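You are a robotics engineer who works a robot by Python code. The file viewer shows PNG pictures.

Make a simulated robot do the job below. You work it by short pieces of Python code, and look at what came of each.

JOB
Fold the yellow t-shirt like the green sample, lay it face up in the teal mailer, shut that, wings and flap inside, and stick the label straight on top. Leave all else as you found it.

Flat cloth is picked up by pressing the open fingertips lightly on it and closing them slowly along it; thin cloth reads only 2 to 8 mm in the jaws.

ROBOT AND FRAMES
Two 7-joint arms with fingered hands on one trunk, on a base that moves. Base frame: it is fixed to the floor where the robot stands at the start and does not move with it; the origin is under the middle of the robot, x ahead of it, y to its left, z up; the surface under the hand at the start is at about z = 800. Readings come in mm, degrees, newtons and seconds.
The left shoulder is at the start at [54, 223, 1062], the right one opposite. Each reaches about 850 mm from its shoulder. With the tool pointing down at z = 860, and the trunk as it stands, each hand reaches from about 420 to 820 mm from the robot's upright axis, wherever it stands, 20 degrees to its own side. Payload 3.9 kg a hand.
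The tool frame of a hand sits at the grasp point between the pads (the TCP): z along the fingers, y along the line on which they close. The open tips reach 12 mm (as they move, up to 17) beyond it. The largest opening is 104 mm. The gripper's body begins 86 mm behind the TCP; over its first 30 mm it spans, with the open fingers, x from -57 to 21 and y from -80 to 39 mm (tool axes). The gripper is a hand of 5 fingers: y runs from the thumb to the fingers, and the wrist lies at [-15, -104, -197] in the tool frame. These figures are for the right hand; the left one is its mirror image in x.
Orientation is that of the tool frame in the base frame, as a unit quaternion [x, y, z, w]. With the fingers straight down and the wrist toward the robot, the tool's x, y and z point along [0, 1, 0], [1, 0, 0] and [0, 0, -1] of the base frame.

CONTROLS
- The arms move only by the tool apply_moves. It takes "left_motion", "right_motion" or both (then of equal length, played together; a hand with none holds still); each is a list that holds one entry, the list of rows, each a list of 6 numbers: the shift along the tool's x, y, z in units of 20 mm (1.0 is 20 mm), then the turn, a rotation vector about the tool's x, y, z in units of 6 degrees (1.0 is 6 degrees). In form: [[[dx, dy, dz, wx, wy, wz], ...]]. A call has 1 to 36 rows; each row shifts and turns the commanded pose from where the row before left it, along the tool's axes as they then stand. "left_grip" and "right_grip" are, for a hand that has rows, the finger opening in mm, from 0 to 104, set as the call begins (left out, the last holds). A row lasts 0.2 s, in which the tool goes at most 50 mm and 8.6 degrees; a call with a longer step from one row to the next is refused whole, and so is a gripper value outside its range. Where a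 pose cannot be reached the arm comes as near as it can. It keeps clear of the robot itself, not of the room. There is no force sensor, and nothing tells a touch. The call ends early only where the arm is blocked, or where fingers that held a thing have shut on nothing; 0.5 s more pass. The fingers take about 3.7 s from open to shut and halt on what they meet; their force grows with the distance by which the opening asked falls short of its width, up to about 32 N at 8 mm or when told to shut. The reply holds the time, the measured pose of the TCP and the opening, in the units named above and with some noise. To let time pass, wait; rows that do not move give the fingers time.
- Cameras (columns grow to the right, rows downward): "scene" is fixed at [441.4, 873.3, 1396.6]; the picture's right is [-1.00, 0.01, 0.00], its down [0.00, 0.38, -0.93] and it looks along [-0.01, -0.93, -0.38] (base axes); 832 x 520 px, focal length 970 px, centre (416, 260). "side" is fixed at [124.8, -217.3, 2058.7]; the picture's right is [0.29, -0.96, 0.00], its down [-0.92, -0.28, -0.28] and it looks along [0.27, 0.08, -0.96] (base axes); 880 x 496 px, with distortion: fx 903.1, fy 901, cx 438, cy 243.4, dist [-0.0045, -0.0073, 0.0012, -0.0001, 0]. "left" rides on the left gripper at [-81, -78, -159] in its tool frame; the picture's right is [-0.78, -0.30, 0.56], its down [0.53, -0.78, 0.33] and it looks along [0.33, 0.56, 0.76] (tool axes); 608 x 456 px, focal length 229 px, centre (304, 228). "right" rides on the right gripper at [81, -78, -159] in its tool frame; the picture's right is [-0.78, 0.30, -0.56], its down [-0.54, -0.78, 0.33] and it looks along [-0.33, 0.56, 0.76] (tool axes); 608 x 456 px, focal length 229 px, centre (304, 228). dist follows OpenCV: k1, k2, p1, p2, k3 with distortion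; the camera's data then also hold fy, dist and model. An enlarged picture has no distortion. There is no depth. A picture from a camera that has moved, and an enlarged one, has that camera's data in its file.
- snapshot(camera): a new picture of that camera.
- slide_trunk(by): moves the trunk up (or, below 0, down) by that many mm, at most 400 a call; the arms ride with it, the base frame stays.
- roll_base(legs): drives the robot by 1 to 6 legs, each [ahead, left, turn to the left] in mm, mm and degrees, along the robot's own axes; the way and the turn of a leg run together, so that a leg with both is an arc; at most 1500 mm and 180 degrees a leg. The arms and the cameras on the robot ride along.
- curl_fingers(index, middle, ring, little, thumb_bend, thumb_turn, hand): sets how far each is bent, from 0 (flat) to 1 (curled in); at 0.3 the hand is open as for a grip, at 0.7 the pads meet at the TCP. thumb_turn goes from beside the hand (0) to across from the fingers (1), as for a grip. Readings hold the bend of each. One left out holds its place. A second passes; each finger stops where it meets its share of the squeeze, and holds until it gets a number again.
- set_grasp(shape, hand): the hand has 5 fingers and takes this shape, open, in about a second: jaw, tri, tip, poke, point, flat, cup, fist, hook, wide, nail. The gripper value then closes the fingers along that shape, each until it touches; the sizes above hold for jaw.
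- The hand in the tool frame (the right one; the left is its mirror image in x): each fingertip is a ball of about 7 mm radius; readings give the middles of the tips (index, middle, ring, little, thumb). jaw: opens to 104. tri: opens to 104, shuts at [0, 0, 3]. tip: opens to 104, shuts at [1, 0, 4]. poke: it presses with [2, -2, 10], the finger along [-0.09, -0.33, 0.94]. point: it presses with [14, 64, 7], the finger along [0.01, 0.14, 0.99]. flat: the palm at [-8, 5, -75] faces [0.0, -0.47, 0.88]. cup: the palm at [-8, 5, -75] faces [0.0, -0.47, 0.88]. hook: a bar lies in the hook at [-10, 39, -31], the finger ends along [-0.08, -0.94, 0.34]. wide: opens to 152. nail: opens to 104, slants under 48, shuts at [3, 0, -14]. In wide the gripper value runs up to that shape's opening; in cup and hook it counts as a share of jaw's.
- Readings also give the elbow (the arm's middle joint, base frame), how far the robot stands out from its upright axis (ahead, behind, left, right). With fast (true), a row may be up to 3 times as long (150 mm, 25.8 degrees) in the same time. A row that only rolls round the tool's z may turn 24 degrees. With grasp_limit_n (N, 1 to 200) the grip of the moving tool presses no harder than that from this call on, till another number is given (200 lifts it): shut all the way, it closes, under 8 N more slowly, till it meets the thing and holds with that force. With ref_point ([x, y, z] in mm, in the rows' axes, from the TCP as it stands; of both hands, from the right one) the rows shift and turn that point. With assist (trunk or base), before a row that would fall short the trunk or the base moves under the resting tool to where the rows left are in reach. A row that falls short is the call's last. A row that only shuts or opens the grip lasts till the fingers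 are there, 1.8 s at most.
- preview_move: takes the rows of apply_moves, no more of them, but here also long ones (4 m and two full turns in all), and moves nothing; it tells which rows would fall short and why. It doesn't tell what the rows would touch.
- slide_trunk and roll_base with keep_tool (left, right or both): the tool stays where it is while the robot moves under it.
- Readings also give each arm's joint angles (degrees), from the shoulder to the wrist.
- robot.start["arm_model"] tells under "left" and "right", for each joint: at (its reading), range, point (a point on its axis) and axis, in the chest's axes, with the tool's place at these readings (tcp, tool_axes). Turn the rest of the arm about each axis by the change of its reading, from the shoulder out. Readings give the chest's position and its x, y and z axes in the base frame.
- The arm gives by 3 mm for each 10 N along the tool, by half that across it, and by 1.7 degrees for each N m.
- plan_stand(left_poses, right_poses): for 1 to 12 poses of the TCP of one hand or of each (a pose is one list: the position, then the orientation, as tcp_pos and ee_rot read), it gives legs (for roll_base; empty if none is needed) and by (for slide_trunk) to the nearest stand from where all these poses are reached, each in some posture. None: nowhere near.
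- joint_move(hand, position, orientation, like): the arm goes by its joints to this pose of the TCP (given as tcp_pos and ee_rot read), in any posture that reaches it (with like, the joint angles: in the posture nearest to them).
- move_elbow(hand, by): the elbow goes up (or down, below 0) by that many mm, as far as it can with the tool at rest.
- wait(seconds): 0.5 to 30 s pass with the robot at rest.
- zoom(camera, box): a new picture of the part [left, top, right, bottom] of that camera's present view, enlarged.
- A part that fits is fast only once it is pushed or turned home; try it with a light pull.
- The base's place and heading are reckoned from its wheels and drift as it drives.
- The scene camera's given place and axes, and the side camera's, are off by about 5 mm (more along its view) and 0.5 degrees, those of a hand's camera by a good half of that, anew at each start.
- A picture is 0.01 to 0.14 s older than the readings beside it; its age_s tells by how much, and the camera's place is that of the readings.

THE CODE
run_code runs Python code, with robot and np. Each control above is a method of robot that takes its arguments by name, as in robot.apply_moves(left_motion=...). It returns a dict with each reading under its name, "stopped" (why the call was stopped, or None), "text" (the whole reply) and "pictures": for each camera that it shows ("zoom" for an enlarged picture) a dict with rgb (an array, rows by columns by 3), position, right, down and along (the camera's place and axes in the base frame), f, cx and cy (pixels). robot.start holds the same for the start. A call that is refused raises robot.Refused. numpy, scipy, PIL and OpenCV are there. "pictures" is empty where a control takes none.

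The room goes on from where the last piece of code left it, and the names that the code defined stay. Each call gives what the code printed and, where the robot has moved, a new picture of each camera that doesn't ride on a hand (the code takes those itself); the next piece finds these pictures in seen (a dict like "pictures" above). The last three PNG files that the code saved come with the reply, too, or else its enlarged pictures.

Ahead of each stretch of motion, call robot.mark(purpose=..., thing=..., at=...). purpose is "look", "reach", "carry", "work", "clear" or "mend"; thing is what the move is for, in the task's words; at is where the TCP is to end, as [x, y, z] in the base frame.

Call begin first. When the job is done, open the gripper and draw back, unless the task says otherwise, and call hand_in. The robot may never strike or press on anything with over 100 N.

Request:
begin()

```text
The code runs in /workdir/runs/start0.
clock: 0.0
left_tcp_pos: [435.4, 34.7, 997.1]
left_ee_rot: [0.707, 0.707, 0.0, -0.001]
left_opening: 103.7
left_shape: jaw
left_bend: [0.3, 0.3, 0.3, 0.3, 0.3, 0.97]
left_fingertips: [[-6.1, 58.4, 3.2], [10.8, 59.3, 4.1], [27.6, 60.0, 0.0], [43.1, 56.9, -19.1], [-0.1, -59.3, 2.5]]
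left_joint angles: [117.0, 26.5, -82.2, 119.7, 75.1, -97.5, 91.0]
left_elbow: [339.0, 352.0, 1160.0]
right_tcp_pos: [407.2, -329.4, 994.7]
right_ee_rot: [0.706, 0.708, -0.001, -0.001]
right_opening: 103.7
right_shape: jaw
right_bend: [0.3, 0.3, 0.3, 0.3, 0.3, 0.97]
right_fingertips: [[5.8, 57.3, 2.8], [-10.5, 59.5, 3.9], [-27.7, 58.6, 0.1], [-42.8, 57.9, -18.6], [-0.2, -59.4, 2.5]]
right_joint angles: [62.7, 73.3, -18.3, 129.5, -102.8, 99.6, -136.6]
right_elbow: [146.0, -535.0, 1018.0]
trunk travel left (down, up): [-185.0, 206.0]
robot x, y, heading: [0.0, 1.8, 0.1]
stands out: [510.0, 420.0, 410.0, 610.0]
chest position: [15.3, -1.5, 1067.6]
chest axes: [[0.9882, 0.0002, -0.1529], [0.0, 1.0, 0.0014], [0.1529, -0.0013, 0.9882]]
at 0 s; pictures: scene, side
```

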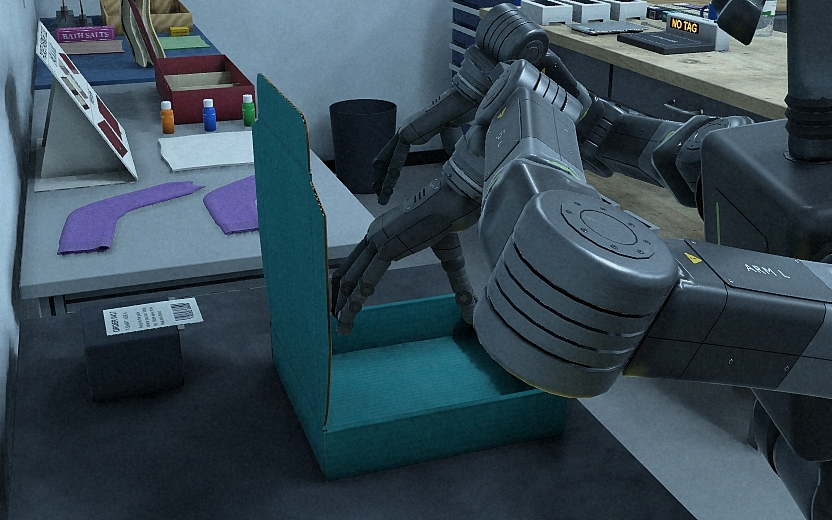

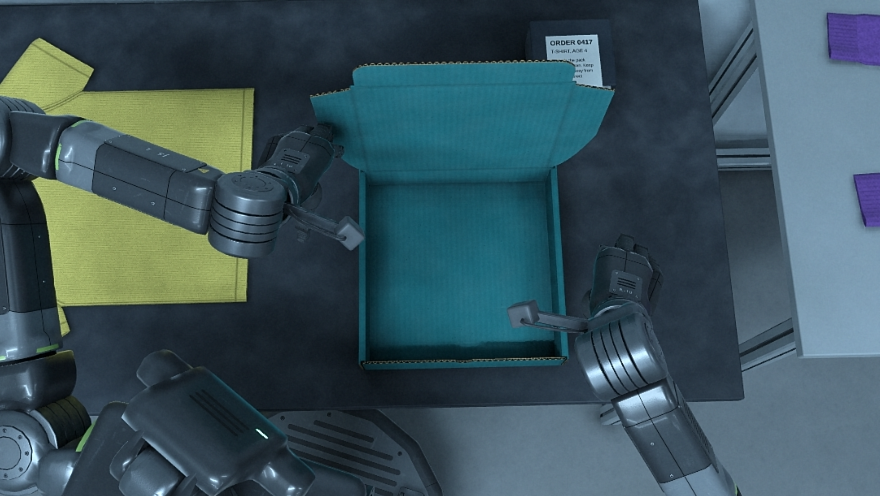

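```python
from PIL import Image
import json, os
print(robot.start.keys())
print(robot.start['arm_model'])
for k,p in robot.start['pictures'].items():
    print(k,{a:b for a,b in p.items() if a!='rgb'})
def save(p,name,scale=1):
    im=Image.fromarray(p['rgb'])
    if scale!=1: im=im.resize((int(im.width*scale),int(im.height*scale)),Image.LANCZOS)
    im.save(name)
L=robot.snapshot(camera='left'); R=robot.snapshot(camera='right')
print(L['text'])
save(L['pictures']['left'],'l.png',2); save(R['pictures']['right'],'r.png',2)
print(os.getcwd(), os.listdir('.'))
```

```text
dict_keys(['stopped', 'text', 'clock', 'left_tcp_pos', 'left_ee_rot', 'left_opening', 'left_shape', 'left_bend', 'left_fingertips', 'left_joint angles', 'left_elbow', 'right_tcp_pos', 'right_ee_rot', 'right_opening', 'right_shape', 'right_bend', 'right_fingertips', 'right_joint angles', 'right_elbow', 'trunk travel left (down, up)', 'robot x, y, heading', 'stands out', 'chest position', 'chest axes', 'pictures', 'arm_model'])
{'left': {'at': [117.03, 26.55, -82.17, 119.67, 75.1, -97.54, 91.04], 'range': [[-66.0, 170.0], [-23.0, 147.0], [-147.0, 147.0], [2.0, 144.0], [-164.0, 164.0], [-115.0, 115.0], [-172.0, 172.0]], 'point': [[38.6, 155.0, 0.3], [38.6, 224.5, 0.2], [116.9, 268.5, 40.2], [306.2, 353.3, 140.0], [313.1, 256.4, 158.0], [291.3, 52.6, 174.5], [330.7, 52.6, 136.1]], 'axis': [[-0.0002, -1.0, 0.0013], [-0.4555, 0.0013, 0.8902], [-0.7965, -0.4473, -0.4069], [0.5054, -0.1231, -0.854], [0.1058, 0.9911, -0.0802], [-0.6976, 0.0166, -0.7163], [-0.7164, 0.0006, 0.6977]], 'slides': [False, False, False, False, False, False, False], 'tcp': [424.6, 37.4, -4.5], 'tool_axes': [[-0.0007, 1.0, -0.0015], [0.9883, 0.0009, 0.1522], [0.1522, -0.0014, -0.9883]]}, 'right': {'at': [62.7, 73.27, -18.35, 129.52, -102.76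, 99.63, -136.58], 'range': [[-66.0, 170.0], [-23.0, 147.0], [-147.0, 147.0], [2.0, 144.0], [-164.0, 164.0], [-115.0, 115.0], [-172.0, 172.0]], 'point': [[38.6, -152.1, 0.7], [38.6, -221.6, 0.8], [63.7, -315.7, -12.1], [136.4, -533.6, -27.9], [186.0, -481.4, 39.8], [263.9, -341.5, 168.9], [303.3, -341.5, 130.5]], 'axis': [[-0.0002, -1.0, 0.0013], [-0.4576, -0.0011, -0.8891], [0.2558, -0.9579, -0.1305], [-0.6642, -0.2722, 0.6962], [0.379, 0.6801, 0.6275], [-0.4817, 0.724, -0.4938], [0.7156, -0.0003, -0.6985]], 'slides': [False, False, False, False, False, False, False], 'tcp': [396.9, -326.7, -10.4], 'tool_axes': [[-0.0021, 1.0, -0.0026], [0.9885, 0.0025, 0.1511], [0.1511, -0.0023, -0.9885]]}}
scene {'position': array([ 441.4,  873.3, 1396.6]), 'right': array([-0.9999,  0.0105,  0.    ]), 'down': array([ 0.004 ,  0.3773, -0.9261]), 'along': array([-0.0097, -0.926 , -0.3774]), 'f': 970.3, 'cx': 416.0, 'cy': 260.0, 'age_s': 0.1}
right {'position': array([ 329.4, -249.1, 1154.4]), 'right': array([ 0.2996, -0.7758,  0.5553]), 'down': array([-0.7769, -0.5362, -0.33  ]), 'along': array([ 0.5537, -0.3326, -0.7634]), 'f': 229.2, 'cx': 304.0, 'cy': 228.0, 'age_s': 0.037}
left {'position': array([ 357.4,  -46.3, 1156.8]), 'right': array([-0.297 , -0.7754, -0.5573]), 'down': array([-0.7777,  0.535 , -0.3299]), 'along': array([ 0.5539,  0.3354, -0.7621]), 'f': 229.2, 'cx': 304.0, 'cy': 228.0, 'age_s': 0.028}
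side {'position': array([ 124.8, -217.3, 2058.7]), 'right': array([ 0.2947, -0.9556,  0.    ]), 'down': array([-0.9171, -0.2828, -0.2811]), 'along': array([ 0.2686,  0.0828, -0.9597]), 'f': 903.1, 'cx': 438.0, 'cy': 243.4, 'fy': 901.0, 'dist': array([-0.0045, -0.0073,  0.0012, -0.0001,  0.    ]), 'model': 'radial', 'age_s': 0.12}
taken
/workdir/runs/start0 ['now.json', '.link', 'r.png', '.new', '.mark', '.shown', 'l.png', 'printed.txt', 'pics']
at 0 s; pictures: l.png, r.png
```

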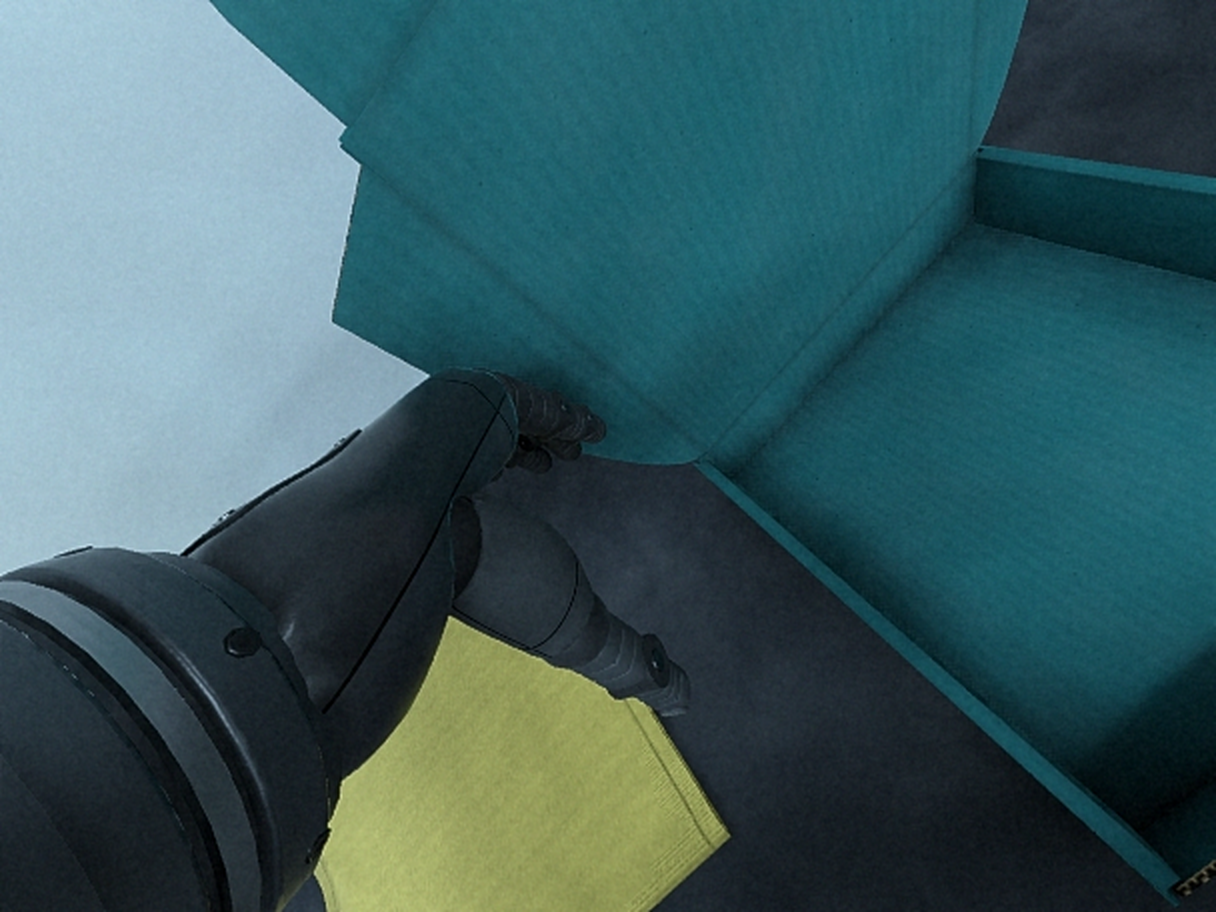

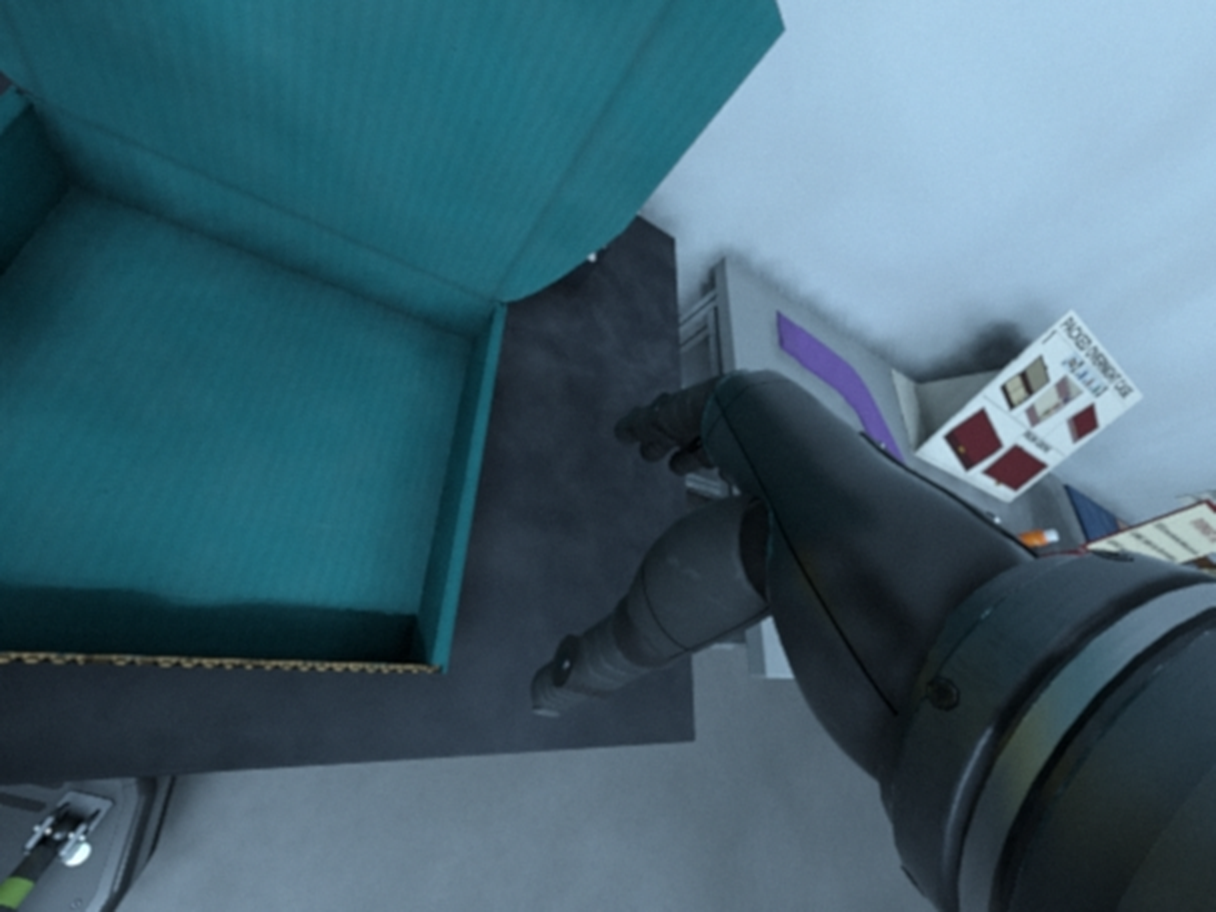

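```python
import cv2
from scipy.spatial.transform import Rotation as Rot
np.set_printoptions(precision=1,suppress=True,linewidth=150)
def ray(p,u,v):
    fx=p['f']; fy=p.get('fy',fx)
    if p.get('dist') is not None:
        K=np.array([[fx,0,p['cx']],[0,fy,p['cy']],[0,0,1.]])
        x,y=cv2.undistortPoints(np.array([[[u,v]]],float),K,np.array(p['dist'],float))[0,0]
    else:
        x=(u-p['cx'])/fx; y=(v-p['cy'])/fy
    d=np.array(p['along'])+x*np.array(p['right'])+y*np.array(p['down'])
    return np.array(p['position'],float), d/np.linalg.norm(d)
def onz(p,u,v,z):
    o,d=ray(p,u,v); return o+d*(z-o[2])/d[2]
def proj(p,X):
    X=np.array(X,float)-p['position']; z=X@p['along']
    x=X@p['right']/z; y=X@p['down']/z
    if p.get('dist') is not None:
        k1,k2,p1,p2,k3=p['dist']; r2=x*x+y*y; s=1+k1*r2+k2*r2*r2+k3*r2**3
        x,y=x*s+2*p1*x*y+p2*(r2+2*x*x), y*s+p1*(r2+2*y*y)+2*p2*x*y
    return np.array([p['cx']+p['f']*x,p['cy']+p.get('fy',p['f'])*y])
def tri(*obs):
    A=np.zeros((3,3)); b=np.zeros(3); rs=[]
    for p,u,v in obs:
        o,d=ray(p,u,v); M=np.eye(3)-np.outer(d,d); A+=M; b+=M@o; rs.append((o,M))
    X=np.linalg.solve(A,b)
    return X,[round(float(np.linalg.norm(M@(X-o))),1) for o,M in rs]
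S0=robot.start['pictures']['side']; C0=robot.start['pictures']['scene']; L0=L['pictures']['left']; R0=R['pictures']['right']
for n,(u,v) in dict(tableFR=(744,400),tableFL=(90,413),tableBR=(698,0),hemfar=(254,88),hemnear=(246,301),sleeve1=(39,38),sleeve2=(94,69),armpit=(83,91),sl_near=(69,330),imgL=(0,200),boxFL=(363,369),boxFR=(563,365)).items():
    print(n,onz(S0,u,v,800))
z1=robot.zoom(camera='side',box=[290,0,640,200]); save(z1['pictures']['zoom'],'a.png')
z2=robot.zoom(camera='side',box=[290,180,640,390]); save(z2['pictures']['zoom'],'b.png')
z3=robot.zoom(camera='scene',box=[60,270,240,410]); save(z3['pictures']['zoom'],'c.png')
print({a:b for a,b in z1['pictures']['zoom'].items() if a!='rgb'}, z1['pictures']['zoom']['rgb'].shape)
```

```text
tableFR [ 385.9 -579.6  800. ]
tableFL [103.  277.5 800. ]
tableBR [ 982.2 -382.8  800. ]
hemfar [631.6 233.7 800. ]
hemnear [314.5 127.6 800. ]
sleeve1 [613.9 584.7 800. ]
sleeve2 [589.5 481.1 800. ]
armpit [550.1 482.3 800. ]
sl_near [201.5 352.1 800. ]
imgL [350.9 528.6 800. ]
boxFL [271.4 -62.6 800. ]
boxFR [ 359.1 -327.8  800. ]
{'position': array([ 124.8, -217.3, 2058.7]), 'right': array([ 0.3, -1. ,  0. ]), 'down': array([-0.9, -0.3, -0.3]), 'along': array([ 0.3,  0.1, -1. ]), 'f': 2234.9, 'cx': 372.9, 'cy': 604.9, 'age_s': 0.12} (497, 880, 3)
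at 0 s; pictures: a.png, b.png, c.png
```

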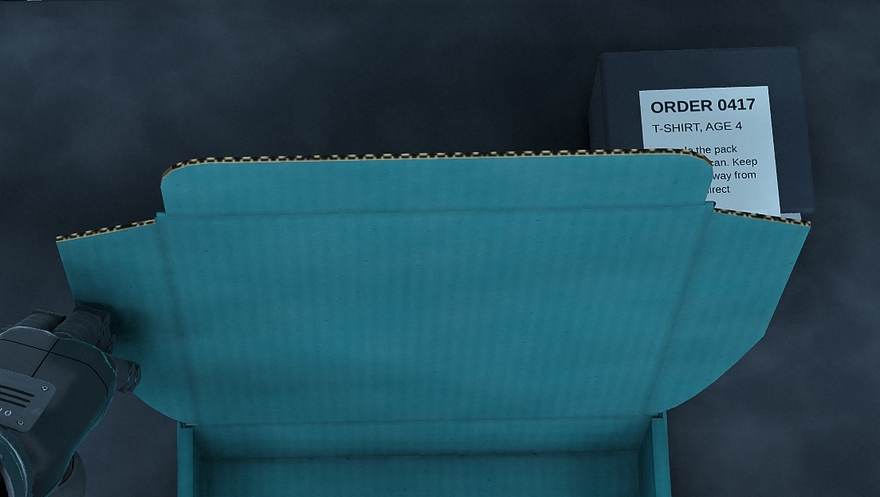

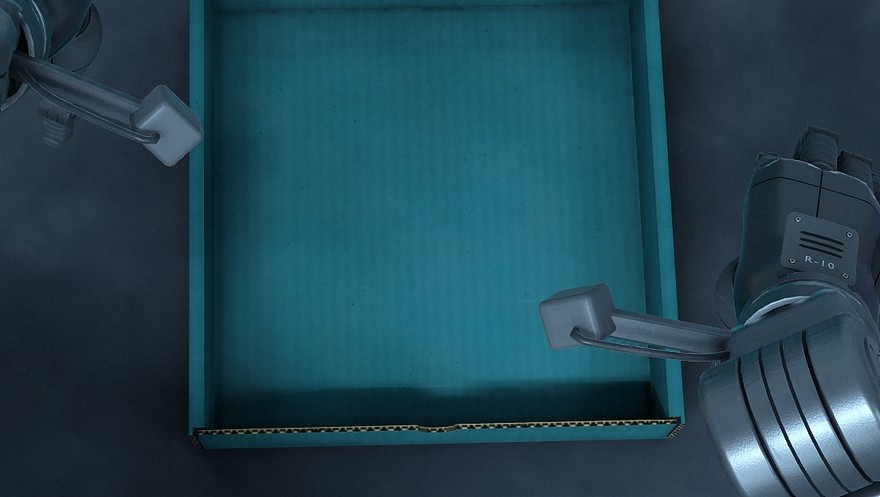

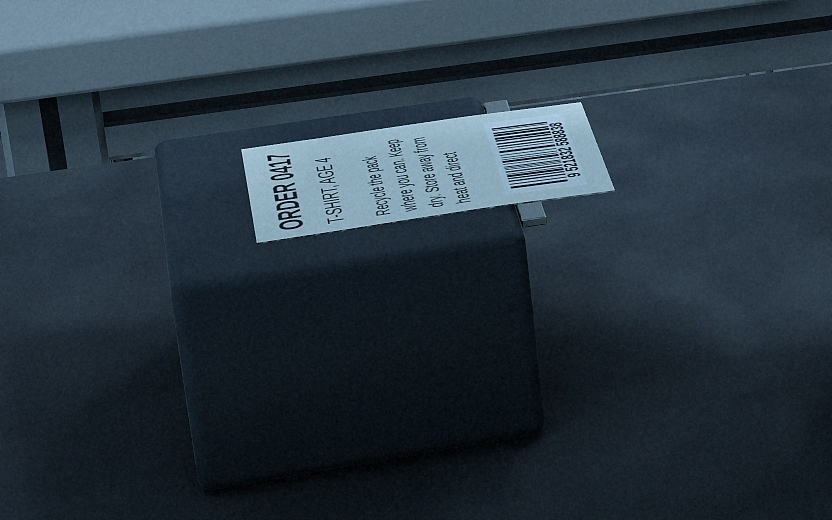

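```python
def Z(cam,box,name=None):
    r=robot.zoom(camera=cam,box=[int(b) for b in box]); p=r['pictures']['zoom']
    if name: save(p,name)
    return p
Za=z1['pictures']['zoom']; Zb=z2['pictures']['zoom']; Zc=z3['pictures']['zoom']
Zd=Z('scene',[230,270,590,495],'a.png')
Ze=Z('scene',[150,60,470,330],'b.png')
Zf=Z('side',[0,0,300,350],'c.png')
print(Zd['rgb'].shape,Ze['rgb'].shape,Zf['rgb'].shape)
```

```text
(520, 832, 3) (520, 832, 3) (497, 880, 3)
at 0 s; pictures: a.png, b.png, c.png
```

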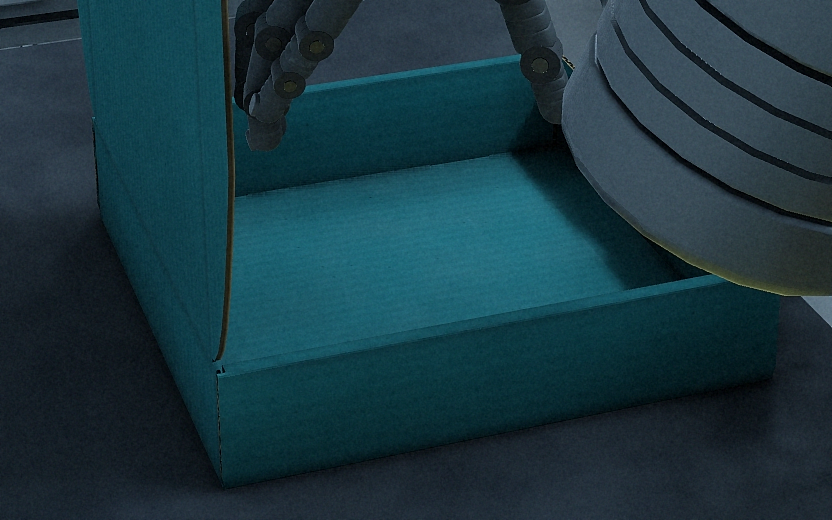

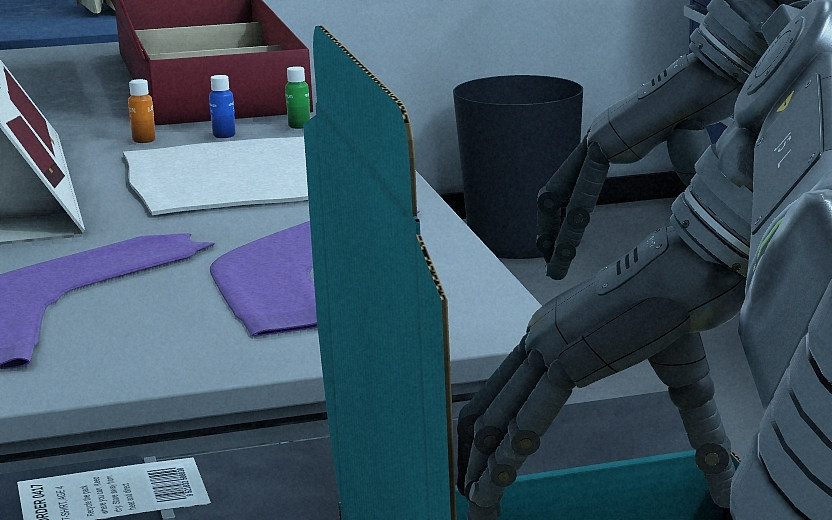

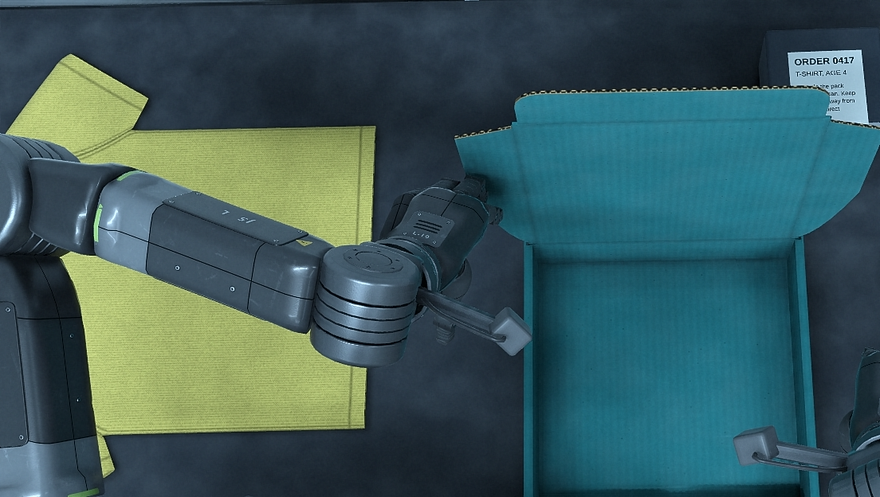

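```python
TH=np.radians(18.2)
U=np.array([np.cos(TH),np.sin(TH),0]); V=np.array([-np.sin(TH),np.cos(TH),0]); ZZ=np.array([0,0,1.])
MT=np.stack([U,V,ZZ],1)
def toT(X): return np.array(X)@MT
def toB(X): return MT@np.array(X,float)
def show(n,*obs):
    X,r=tri(*obs); print(n,'B',X,'T',toT(X),r); return X
show('BL top',(Za,179,422),(Zd,219,372),(L0,697/2,462/2))
show('BR top',(Za,666,411),(Zd,93,118),(R0,507/2,303/2),(L0,980/2,147/2))
show('FR top',(Zb,684,420),(R0,446/2,672/2))
show('FL top',(Zb,190,435),(L0,1176/2,905/2))
show('FL bot',(Zb,200,449),(Zd,773,376))
print('BL bot',toT(onz(Zd,225,487,800)))
show('wingL top outer',(Za,56,238),(Ze,446,298),(L0,333/2,321/2))
show('wingR top outer',(Za,810,224),(R0,784/2,29/2))
show('lid TL',(Za,158,213),(Ze,417,222),(L0,342/2,140/2))
show('flap TL',(Za,190,158),(Ze,402,103))
show('flap TR',(Za,685,150),(Ze,321,27))
show('label far L',(Za,639,90),(Zc,257,242))
show('label far R',(Za,768,86),(Zc,242,149))
show('hem near',(S0,246,301),(L0,731/2,834/2))
show('table FR',(S0,744,400),(R0,694/2,740/2))
show('inner BR bot',(Za,638,451),(R0,471/2,338/2),(L0,975/2,222/2))
```

```text
BL top B [526.6  21.3 860.8] T [ 506.9 -144.2  860.8] [5.4, 1.1, 4.7]
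BR top B [ 615.6 -242.7  858. ] T [ 509.  -422.8  858. ] [5.8, 0.7, 0.6, 5.2]
FR top B [ 350.2 -321.8  898.9] T [ 232.1 -415.1  898.9] [2.4, 2.4]
FL top B [267.1 -63.7 876.4] T [ 233.8 -143.9  876.4] [1.5, 1.5]
FL bot B [267.4 -63.4 804.8] T [ 234.2 -143.8  804.8] [2.9, 2.9]
BL bot [ 505.1 -145.1  800. ]
wingL top outer B [ 514.9   57.9 1106.1] T [ 507.3 -105.8 1106.1] [3.2, 2.5, 3.3]
wingR top outer B [ 631.2 -276.7 1101.8] T [ 513.2 -460.  1101.8] [0.8, 0.8]
lid TL B [ 531.7   11.  1129.4] T [ 508.6 -155.6 1129.4] [2.3, 1.9, 1.8]
flap TL B [ 537.5   -6.9 1184.6] T [ 508.5 -174.5 1184.6] [1.1, 1.1]
flap TR B [ 605.3 -210.7 1180.9] T [ 509.2 -389.2 1180.9] [2.0, 2.0]
label far L B [ 802.4 -172.3  876.1] T [ 708.4 -414.3  876.1] [2.5, 2.5]
label far R B [ 827.9 -244.5  875.4] T [ 710.1 -490.9  875.4] [2.4, 2.4]
hem near B [310.6 121.1 814.1] T [332.9  18.1 814.1] [3.1, 3.1]
table FR B [ 383.2 -578.1  804.3] T [ 183.5 -668.9  804.3] [1.7, 1.7]
inner BR bot B [ 607.8 -234.6  801.7] T [ 504.2 -412.7  801.7] [7.1, 1.3, 6.9]
at 0 s; pictures: none, as the robot has not moved
```

```python
from scipy.spatial.transform import Slerp
from scipy.optimize import least_squares
from scipy.interpolate import CubicSpline, PchipInterpolator
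AM=robot.start['arm_model']
state=dict(robot.start)
def upd(r):
    for k,v in r.items():
        if k not in('pictures','text'): state[k]=v
    return r
RD=np.array([[0,1,0],[1,0,0],[0,0,-1.]]).T
def ori(yaw=0,pitch=0,roll=0):
    # yaw in table frame; pitch>0 tips the fingers' axis toward tool +y (forward); roll>0 tips it toward tool +x
    return Rot.from_euler('z',np.degrees(TH)+yaw,degrees=True).as_matrix()@RD@Rot.from_euler('x',-pitch,degrees=True).as_matrix()@Rot.from_euler('y',roll,degrees=True).as_matrix()
def meas(h): return np.array(state[h+'_tcp_pos'],float), Rot.from_quat(state[h+'_ee_rot']).as_matrix()
def chest(): return np.array(state['chest position'],float), np.array(state['chest axes'],float).T
def fk(h,q,ch=None):
    m=AM[h]; R=np.eye(3); t=np.zeros(3); pts=[]
    for i in range(7):
        a=np.array(m['axis'][i]); p=np.array(m['point'][i]); pts.append(R@p+t)
        Ri=Rot.from_rotvec(a/np.linalg.norm(a)*np.radians(q[i]-m['at'][i])).as_matrix()
        t=R@(p-Ri@p)+t; R=R@Ri
    cp,cR=ch or chest()
    return cp+cR@(R@np.array(m['tcp'])+t), cR@R@np.array(m['tool_axes']).T, np.array([cp+cR@p for p in pts])
def ik(h,p,R,q0,ch=None,w=0.02):
    rg=np.array(AM[h]['range']); lo=rg[:,0]+2; hi=rg[:,1]-2; q0=np.clip(q0,lo+.1,hi-.1)
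    def f(q):
        a,b,_=fk(h,q,ch); return np.r_[a-p,Rot.from_matrix(b@R.T).as_rotvec()*300,w*(q-q0)]
    s=least_squares(f,q0,bounds=(lo,hi),max_nfev=40); return s.x,np.linalg.norm(s.fun[:6])
cmd={h:meas(h) for h in('left','right')}
def resync(*hs):
    for h in hs or('left','right'): cmd[h]=meas(h)
def P(u,v,z,yaw=0,pitch=0,roll=0): return toB([u,v,z]),ori(yaw,pitch,roll)
def rows_of(start,poses):
    p,R=start; out=[]
    for p2,R2 in poses:
        out.append([float(x) for x in np.r_[R.T@(p2-p)/20,np.degrees(Rot.from_matrix(R.T@R2).as_rotvec())/6]]); p,R=p2,R2
    return out
def dense(start,wps,vmax,wmax,smooth=True):
    W=[start]+list(wps); ps=np.array([w[0] for w in W]); Rs=Rot.from_matrix(np.array([w[1] for w in W]))
    seg=[max(np.linalg.norm(ps[i+1]-ps[i])/vmax,np.degrees((Rs[i].inv()*Rs[i+1]).magnitude())/wmax,1e-3) for i in range(len(W)-1)]
    k=np.r_[0,np.cumsum(seg)]; s=np.linspace(0,k[-1],600)
    pp=PchipInterpolator(k,ps)(s) if smooth and len(W)>2 else np.stack([np.interp(s,k,ps[:,j]) for j in range(3)],1)
    RR=Slerp(k,Rs)(np.clip(s,0,k[-1]))
    d=np.maximum(np.linalg.norm(np.diff(pp,axis=0),axis=1)/vmax,np.degrees((RR[:-1].inv()*RR[1:]).magnitude())/wmax)
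    return np.r_[0,np.cumsum(d+1e-9)],pp,RR
def prof(n):
    w=np.ones(n)
    if n>=4: w[0]=w[-1]=0.5
    if n>=8: w[0]=w[-1]=0.35; w[1]=w[-2]=0.75
    return w
def sample(D,n):
    c,pp,RR=D; w=prof(n); s=np.cumsum(w)/w.sum()*c[-1]
    Rs=Slerp(c,RR)(np.clip(s,0,c[-1])).as_matrix()
    return [(np.array([np.interp(x,c,pp[:,j]) for j in range(3)]),Rs[i]) for i,x in enumerate(s)]
def plan(left=None,right=None,v=40,w=7.5,smooth=True,nmin=1):
    D={h:dense(cmd[h],wp,v,w,smooth) for h,wp in(('left',left),('right',right)) if wp}
    need=max(d[0][-1] for d in D.values()); n=nmin
    while prof(n).sum()<need-1e-6: n+=1
    return {h:sample(d,n) for h,d in D.items()}
def brief(r,hs=('left','right')):
    print('t',r.get('clock'),'stopped:',r['stopped'])
    for h in hs:
        p,R=meas(h); e=toT(p-cmd[h][0]); ea=np.degrees(Rot.from_matrix(R@cmd[h][1].T).magnitude())
        print(' ',h,'T',toT(p),'err',e,'%.1fdeg'%ea,'open',state[h+'_opening'],'q',np.array(state[h+'_joint angles']).round(),'elbow',toT(state[h+'_elbow']).round())
def run(pl,lg=None,rg=None,quiet=False,**kw):
    n=len(next(iter(pl.values())))
    for a in range(0,n,36):
        k=dict(kw)
        for h in pl: k[h+'_motion']=[rows_of(cmd[h],pl[h][a:a+36])]
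        if lg is not None: k['left_grip']=lg
        if rg is not None: k['right_grip']=rg
        r=upd(robot.apply_moves(**k))
        for h in pl: cmd[h]=pl[h][a:a+36][-1]
        if r['stopped']: 
            print(r['text'][:900]); break
    if not quiet: brief(r,list(pl))
    return r
def preview(pl):
    k={h+'_motion':[rows_of(cmd[h],pl[h][:36])] for h in pl}
    r=robot.preview_move(**k); print(r['text']); return r
def simq(h,poses,q=None,ch=None,pr=True):
    q=np.array(state[h+'_joint angles'] if q is None else q,float); worst=0
    for p,R in poses:
        q,e=ik(h,p,R,q,ch); worst=max(worst,e)
    if pr: print(h,'q',q.round(),'worst err %.1f'%worst,'elbow',toT(fk(h,q,ch)[2][3]).round())
    return q,worst
for h in('left','right'):
    a,b,c=fk(h,state[h+'_joint angles']); print(h,a,toT(a),toT(c[1]),toT(c[3]),toT(c[5]))
# camera prediction
def handcam(h,pose):
    p,R=pose; s=-1 if h=='left' else 1
    base=L0 if h=='left' else R0
    p0=np.array(robot.start[h+'_tcp_pos']); Rs=Rot.from_quat(robot.start[h+'_ee_rot']).as_matrix(); M=R@Rs.T
    return dict(position=p+M@(base['position']-p0),right=M@base['right'],down=M@base['down'],along=M@base['along'],f=base['f'],cx=304.,cy=228.)
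maskL=np.zeros((456,608),np.uint8)
cv2.fillPoly(maskL,[(np.array([[0,570],[180,550],[430,370],[500,370],[605,420],[520,480],[600,590],[690,680],[670,718],[450,615],[340,780],[270,912],[0,912]])/2).astype(np.int32)],1)
def vis(h,pose):
    c=handcam(h,pose); m=maskL if h=='left' else maskL[:,::-1]
    for u in range(900,150,-75):
        s=''
        for v in range(1100,-1,-50):
            X=toB([u,v,800]); 
            if (X-c['position'])@c['along']<=0: s+=' '; continue
            x,y=proj(c,X); s+= ' ' if not(0<=x<608 and 0<=y<456) else('.' if m[int(y),int(x)] else '#')
        print(u,s)
for ps in [P(330,400,1060,80),P(380,380,1060,65),P(330,420,1060,90,-10)]:
    vis('left',ps); simq('left',plan(left=[ps])['left']); print()
```

```text
left [433.9  35.6 997.8] [ 423.3 -101.7  997.8] [ 120.5  195.1 1062.2] [ 432.2  227.8 1159.5] [ 329.   -54.9 1195.2]
right [ 406.1 -328.4  996.6] [ 283.2 -438.8  996.6] [ -18.8 -228.7 1062.2] [ -28.7 -553.8 1018.5] [ 179.5 -420.5 1193.9]
900                        
825 ############           
750 ##############         
675 ###############        
600 ################       
525 #################      
450 ###################    
375 ###################    
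300 ##################     
225 ######...#########     
left q [ 168.   53. -145.  142.  110. -113.  164.] worst err 178.5 elbow [ 284.  410. 1249.]

900 ###############        
825 ################       
750 #################      
675 #################      
600 ##################     
525 ###################    
450 ###################    
375 ####.....###########   
300 ........###########    
225 ..............####     
left q [ 168.   65. -145.  123.   87. -113.  121.] worst err 149.3 elbow [ 276.  451. 1196.]

900                        
825                        
750         ####           
675      #########         
600  ###############       
525 ##################     
450 ####################   
375 ####################   
300 ###################    
225 #########.#########    
left q [ 168.   61. -145.  136.  110. -113.  166.] worst err 204.5 elbow [ 279.  439. 1213.]
at 0 s; pictures: none, as the robot has not moved
```

```python
for a in [(520,300,1020,40),(520,330,1000,50),(500,380,1000,55),(540,350,1020,55,15),(480,400,980,50,0)]:
    ps=P(*a); print(a); vis('left',ps); pl=plan(left=[P(440,30,1000,-5),ps]); simq('left',pl['left']); preview(pl); print()
```

```text
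(520, 300, 1020, 40)
900 #####################  
825 #####################  
750 #####################  
675 ##.........##########  
600 ...........##########  
525 ............#########  
450 ...............######  
375 .........##########    
300 .........#######       
225 ........######         
left q [ 135.   81.  -98.  120.   70. -113.   86.] worst err 0.0 elbow [ 278.  480. 1103.]
every row is in reach
left fingertips at the last pose, as now bent (base frame): [[435.0, 495.0, 1018.0], [421.0, 504.0, 1016.0], [407.0, 514.0, 1020.0], [392.0, 520.0, 1039.0], [368.0, 398.0, 1019.0]]

(520, 330, 1000, 50)
900 ###################    
825 ###################    
750 ###################    
675 ####################   
600 ###........#########   
525 #.........##########   
450 ..............######   
375 .............#####     
300 ..........######       
225 .........######        
left q [ 150.   82. -117.  119.   68. -113.   92.] worst err 0.0 elbow [ 264.  487. 1104.]
every row is in reach
left fingertips at the last pose, as now bent (base frame): [[417.0, 529.0, 997.0], [401.0, 536.0, 996.0], [386.0, 543.0, 1000.0], [371.0, 546.0, 1019.0], [368.0, 422.0, 998.0]]

(500, 380, 1000, 55)
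900 #################      
825 ##################     
750 ##################     
675 ##################     
600 ###################    
525 ##........#########    
450 #..........########    
375 ..............###      
300 .........#######       
225 .........######        
left q [ 168.   88. -135.  116.   64. -113.   87.] worst err 23.2 elbow [ 244.  498. 1082.]
left hand would fall short: row 13, 14, 15 (row 13: joint 1, 6 at its end (1 is at the shoulder); short by 7.0 mm and 1.0 degrees; another posture of the arm reaches the last pose; with assist the robot looks for a place from which the rows are in reach)
left fingertips at the last pose, as now bent (base frame): [[377.0, 572.0, 997.0], [361.0, 578.0, 996.0], [345.0, 584.0, 1000.0], [330.0, 585.0, 1019.0], [338.0, 462.0, 999.0]]

(540, 350, 1020, 55, 15)
900 #################      
825 ##################     
750 ##################     
675 .......###########     
600 .......############    
525 ........###########    
450 ..............###      
375 ..........######       
300 .......#######         
225 .......######          
left q [ 164.   76. -138.  121.   57. -113.   99.] worst err 0.0 elbow [ 268.  479. 1137.]
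every row is in reach
left fingertips at the last pose, as now bent (base frame): [[424.0, 555.0, 1032.0], [408.0, 561.0, 1032.0], [392.0, 566.0, 1036.0], [375.0, 562.0, 1053.0], [386.0, 448.0, 1003.0]]

(480, 400, 980, 50, 0)
900 #################      
825 ##################     
750 ##################     
675 ##################     
600 ##################     
525 ##........#########    
450 ...........########    
375 ..............###      
300 .........#######       
225 ........######         
left q [ 118.   99.  -83.  124.   63. -112.   80.] worst err 0.0 elbow [ 195.  515. 1055.]
every row is in reach
left fingertips at the last pose, as now bent (base frame): [[357.0, 582.0, 977.0], [341.0, 590.0, 976.0], [326.0, 597.0, 980.0], [311.0, 600.0, 999.0], [308.0, 476.0, 978.0]]
at 0 s; pictures: scene, side
```

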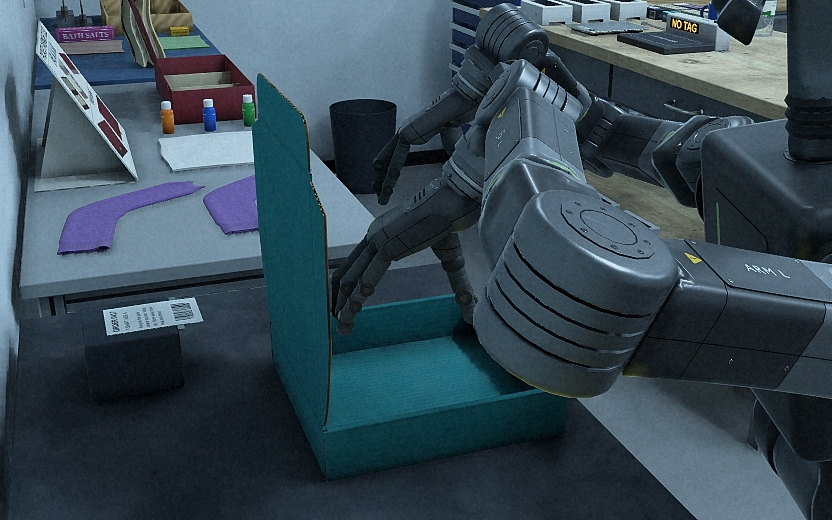

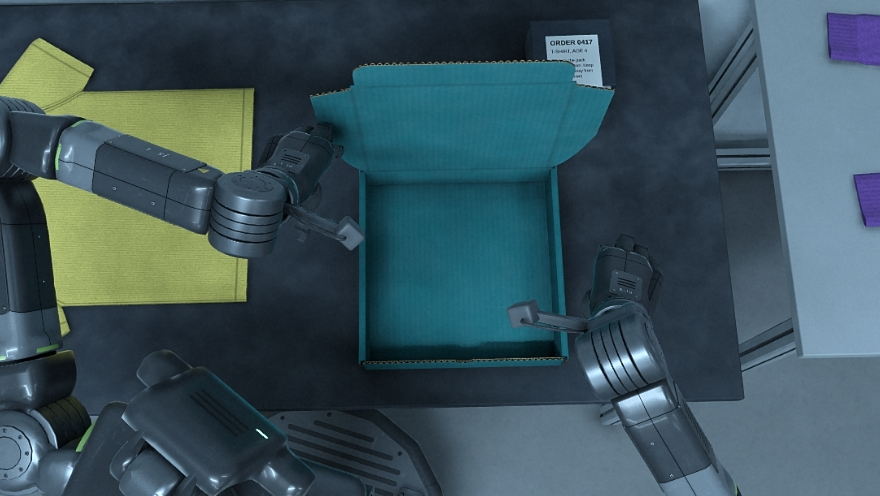

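```python
cp0,cR0=chest()
def chest_at(u,v,head=0,dz=0):
    Rz=Rot.from_euler('z',np.degrees(TH)+head,degrees=True).as_matrix()
    return toB([u,v,0])+Rz@(cp0+[0,0,dz]), Rz@cR0
def margin(h,q):
    rg=np.array(AM[h]['range']); return np.minimum(q-rg[:,0],rg[:,1]-q).min()
def ikm(h,p,R,q0,ch=None):
    rg=np.array(AM[h]['range']); lo=rg[:,0]+1; hi=rg[:,1]-1; q0=np.clip(q0,lo+.1,hi-.1); mid=rg.mean(1); hw=(rg[:,1]-rg[:,0])/2
    def f(q):
        a,b,_=fk(h,q,ch); return np.r_[a-p,Rot.from_matrix(b@R.T).as_rotvec()*300,3*((q-mid)/hw)**5]
    s=least_squares(f,q0,bounds=(lo,hi),max_nfev=60); return s.x,np.linalg.norm(s.fun[:6])
qL=np.array(state['left_joint angles']); qR=np.array(state['right_joint angles'])
for bu,dz in[(-60,0),(-60,100),(-100,0),(-100,100),(-20,100)]:
    ch=chest_at(bu,240,0,dz); print('base',bu,dz)
    for h,a in[('left',(300,400,812)),('left',(350,440,812)),('left',(670,440,812)),('left',(740,350,812)),('left',(500,440,950)),('right',(350,50,812)),('right',(670,50,812)),('right',(500,50,950))]:
        q,e=ikm(h,*P(*a),qL if h=='left' else qR,ch); print('  ',h,a,q.round(),'err %.0f margin %.0f'%(e,margin(h,q)),toT(fk(h,q,ch)[2][3]).round())
```

```text
base -60 0
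   left (300, 400, 812) [ 93.  52. -98. 143.  43. -87.  94.] err 21 margin 1 [ 208.  710. 1038.]
   left (350, 440, 812) [ 88.  63. -91. 139.  42. -80.  82.] err 0 margin 5 [ 159.  745. 1030.]
   left (670, 440, 812) [ 85.  25. -72.  56.  54. -61.  33.] err 0 margin 48 [292. 584. 998.]
   left (740, 350, 812) [ 91.  -6. -52.   8.  42. -50.  15.] err 17 margin 6 [ 317.  415. 1033.]
   left (500, 440, 950) [112.  49. -91. 106.  69. -76.  60.] err 0 margin 38 [ 217.  698. 1113.]
   right (350, 50, 812) [  94.   60.  -98.  139. -138.   79.  -94.] err 0 margin 5 [ 173. -257. 1046.]
   right (670, 50, 812) [  99.   25. -101.   56. -108.   50. -139.] err 0 margin 33 [ 299. -102. 1057.]
   right (500, 50, 950) [ 116.   48.  -96.  106. -110.   74. -118.] err 0 margin 38 [ 220. -211. 1128.]
base -60 100
   left (300, 400, 812) [ 62.  54. -91. 139.  16. -86.  89.] err 0 margin 5 [ 163.  715. 1037.]
   left (350, 440, 812) [ 59.  60. -81. 132.  22. -75.  79.] err 0 margin 12 [ 137.  735. 1049.]
   left (670, 440, 812) [ 75.  20. -66.  48.  46. -52.  31.] err 0 margin 43 [ 283.  560. 1042.]
   left (740, 350, 812) [ 83.  -5. -63.   8.  48. -39.  19.] err 32 margin 6 [ 308.  416. 1083.]
   left (500, 440, 950) [ 94.  50. -86. 108.  54. -72.  63.] err 0 margin 36 [ 219.  701. 1144.]
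   right (350, 50, 812) [  76.   57. -100.  132. -157.   73.  -92.] err 0 margin 7 [ 170. -249. 1084.]
   right (670, 50, 812) [  89.   21. -104.   48. -111.   40. -138.] err 0 margin 34 [ 302.  -80. 1104.]
   right (500, 50, 950) [ 102.   48.  -97.  108. -123.   68. -112.] err 0 margin 36 [ 226. -215. 1173.]
base -100 0
   left (300, 400, 812) [ 95.  53. -99. 140.  42. -84.  92.] err 0 margin 4 [ 164.  714. 1044.]
   left (350, 440, 812) [ 88.  60. -89. 131.  44. -77.  77.] err 0 margin 13 [ 133.  736. 1028.]
   left (670, 440, 812) [ 88.  15. -70.  34.  58. -56.  21.] err 0 margin 32 [ 271.  527. 1011.]
   left (740, 350, 812) [ 91.  -5. -57.   7.  46. -46.  16.] err 51 margin 5 [ 277.  417. 1031.]
   left (500, 440, 950) [109.  45. -89.  96.  69. -74.  54.] err 0 margin 41 [ 196.  680. 1107.]
   right (350, 50, 812) [  95.   57.  -98.  131. -135.   75.  -98.] err 0 margin 13 [ 146. -249. 1048.]
   right (670, 50, 812) [  96.   14.  -99.   34.  -99.   48. -154.] err 0 margin 18 [ 275.  -45. 1045.]
   right (500, 50, 950) [ 114.   43.  -97.   96. -109.   71. -123.] err 0 margin 44 [ 197. -193. 1128.]
base -100 100
   left (300, 400, 812) [ 65.  52. -89. 133.  21. -81.  86.] err 0 margin 11 [ 135.  710. 1044.]
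   left (350, 440, 812) [ 62.  57. -80. 124.  26. -72.  75.] err 0 margin 20 [ 114.  725. 1048.]
   left (670, 440, 812) [ 83.   5. -71.  13.  63. -42.  11.] err 1 margin 11 [ 270.  475. 1077.]
   left (740, 350, 812) [ 83.  -5. -58.   7.  44. -37.  19.] err 66 margin 5 [ 269.  418. 1084.]
   left (500, 440, 950) [ 93.  46. -84.  98.  55. -70.  58.] err 0 margin 45 [ 196.  683. 1138.]
   right (350, 50, 812) [  79.   55. -100.  124. -152.   69.  -94.] err 0 margin 12 [ 146. -239. 1091.]
   right (670, 50, 812) [  85.    5.  -95.   15.  -96.   39. -165.] err 1 margin 7 [ 272.    7. 1084.]
   right (500, 50, 950) [ 103.   44.  -98.   98. -121.   64. -117.] err 0 margin 43 [ 202. -197. 1177.]
base -20 100
   left (300, 400, 812) [ 56.  53. -91. 143.  11. -90.  90.] err 11 margin 1 [ 190.  714. 1020.]
   left (350, 440, 812) [ 55.  62. -81. 138.  17. -78.  82.] err 0 margin 6 [ 159.  743. 1046.]
   left (670, 440, 812) [ 71.  28. -67.  65.  42. -57.  39.] err 0 margin 51 [ 301.  601. 1031.]
   left (740, 350, 812) [ 83.  -1. -78.  18.  58. -44.  26.] err 0 margin 16 [ 349.  440. 1076.]
   left (500, 440, 950) [ 95.  54. -88. 117.  53. -74.  68.] err 0 margin 27 [ 242.  716. 1149.]
   right (350, 50, 812) [  72.   60. -100.  138. -162.   77.  -89.] err 0 margin 2 [ 195. -256. 1078.]
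   right (670, 50, 812) [  90.   28. -104.   65. -121.   44. -125.] err 0 margin 43 [ 327. -121. 1112.]
   right (500, 50, 950) [ 103.   52.  -98.  117. -125.   71. -107.] err 0 margin 27 [ 250. -230. 1174.]
at 0 s; pictures: none, as the robot has not moved
```

```python
def leg_to(u,v,head=0):
    x,y,hd=state['robot x, y, heading']; tgt=toB([u,v,0])[:2]; d=tgt-[x,y]; a=np.radians(hd)
    d=np.array([[np.cos(a),np.sin(a)],[-np.sin(a),np.cos(a)]])@d; t=TH+np.radians(head)-a
    if abs(t)>1e-3: d=np.linalg.solve(np.array([[np.sin(t),-(1-np.cos(t))],[1-np.cos(t),np.sin(t)]])/t,d)
    return [float(d[0]),float(d[1]),float(np.degrees(t))]
lg=leg_to(-70,240); print(lg)
robot.mark(purpose='reach',thing='yellow t-shirt',at=[float(x) for x in toB([365,275,997])])
r=upd(robot.roll_base(legs=[lg])); print(r['text']); resync(); brief(r)
print(toT(list(state['robot x, y, heading'][:2])+[0]))
def snap(h,name=None,scale=2):
    p=robot.snapshot(camera=h)['pictures'][h]
    if name: save(p,name,scale)
    return p
L1=snap('left','l.png'); R1=snap('right','r.png')
```

```text
[-107.61286825748448, 225.15959054933475, 18.1]
clock: 2.5
left_tcp_pos: [265.4, 367.0, 997.0]
left_ee_rot: [0.593, 0.805, 0.0, -0.002]
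left_opening: 103.7
left_shape: jaw
left_bend: [0.3, 0.3, 0.3, 0.3, 0.3, 0.97]
left_fingertips: [[-6.1, 58.4, 3.2], [10.8, 59.3, 4.1], [27.6, 60.0, 0.0], [43.1, 56.9, -19.1], [-0.1, -59.3, 2.5]]
left_joint angles: [117.0, 26.4, -82.2, 119.5, 75.1, -97.6, 91.0]
left_elbow: [80.0, 641.0, 1160.0]
right_tcp_pos: [346.3, 11.0, 994.3]
right_ee_rot: [0.592, 0.806, -0.002, -0.002]
right_opening: 103.7
right_shape: jaw
right_bend: [0.3, 0.3, 0.3, 0.3, 0.3, 0.97]
right_fingertips: [[5.8, 57.3, 2.8], [-10.5, 59.5, 3.9], [-27.7, 58.6, 0.1], [-42.8, 57.9, -18.6], [-0.2, -59.4, 2.5]]
right_joint angles: [62.6, 73.3, -18.3, 129.4, -102.7, 99.6, -136.6]
right_elbow: [157.0, -263.0, 1018.0]
trunk travel left (down, up): [-185.0, 206.0]
robot x, y, heading: [-138.2, 203.5, 17.4]
stands out: [510.0, 420.0, 410.0, 610.0]
chest position: [-125.3, 208.1, 1067.6]
chest axes: [[0.9437, 0.2933, -0.153], [-0.2966, 0.955, 0.0016], [0.1466, 0.0439, 0.9882]]
t 2.5 stopped: None
  left T [366.7 265.7 997. ] err [0. 0. 0.] 0.0deg open 103.7 q [117.  26. -82. 120.  75. -98.  91.] elbow [ 276.  584. 1160.]
  right T [332.4 -97.7 994.3] err [0. 0. 0.] 0.0deg open 103.7 q [  63.   73.  -18.  129. -103.  100. -137.] elbow [  67. -299. 1018.]
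[-67.7 236.5   0. ]
at 3 s; pictures: scene, side, l.png, r.png
```

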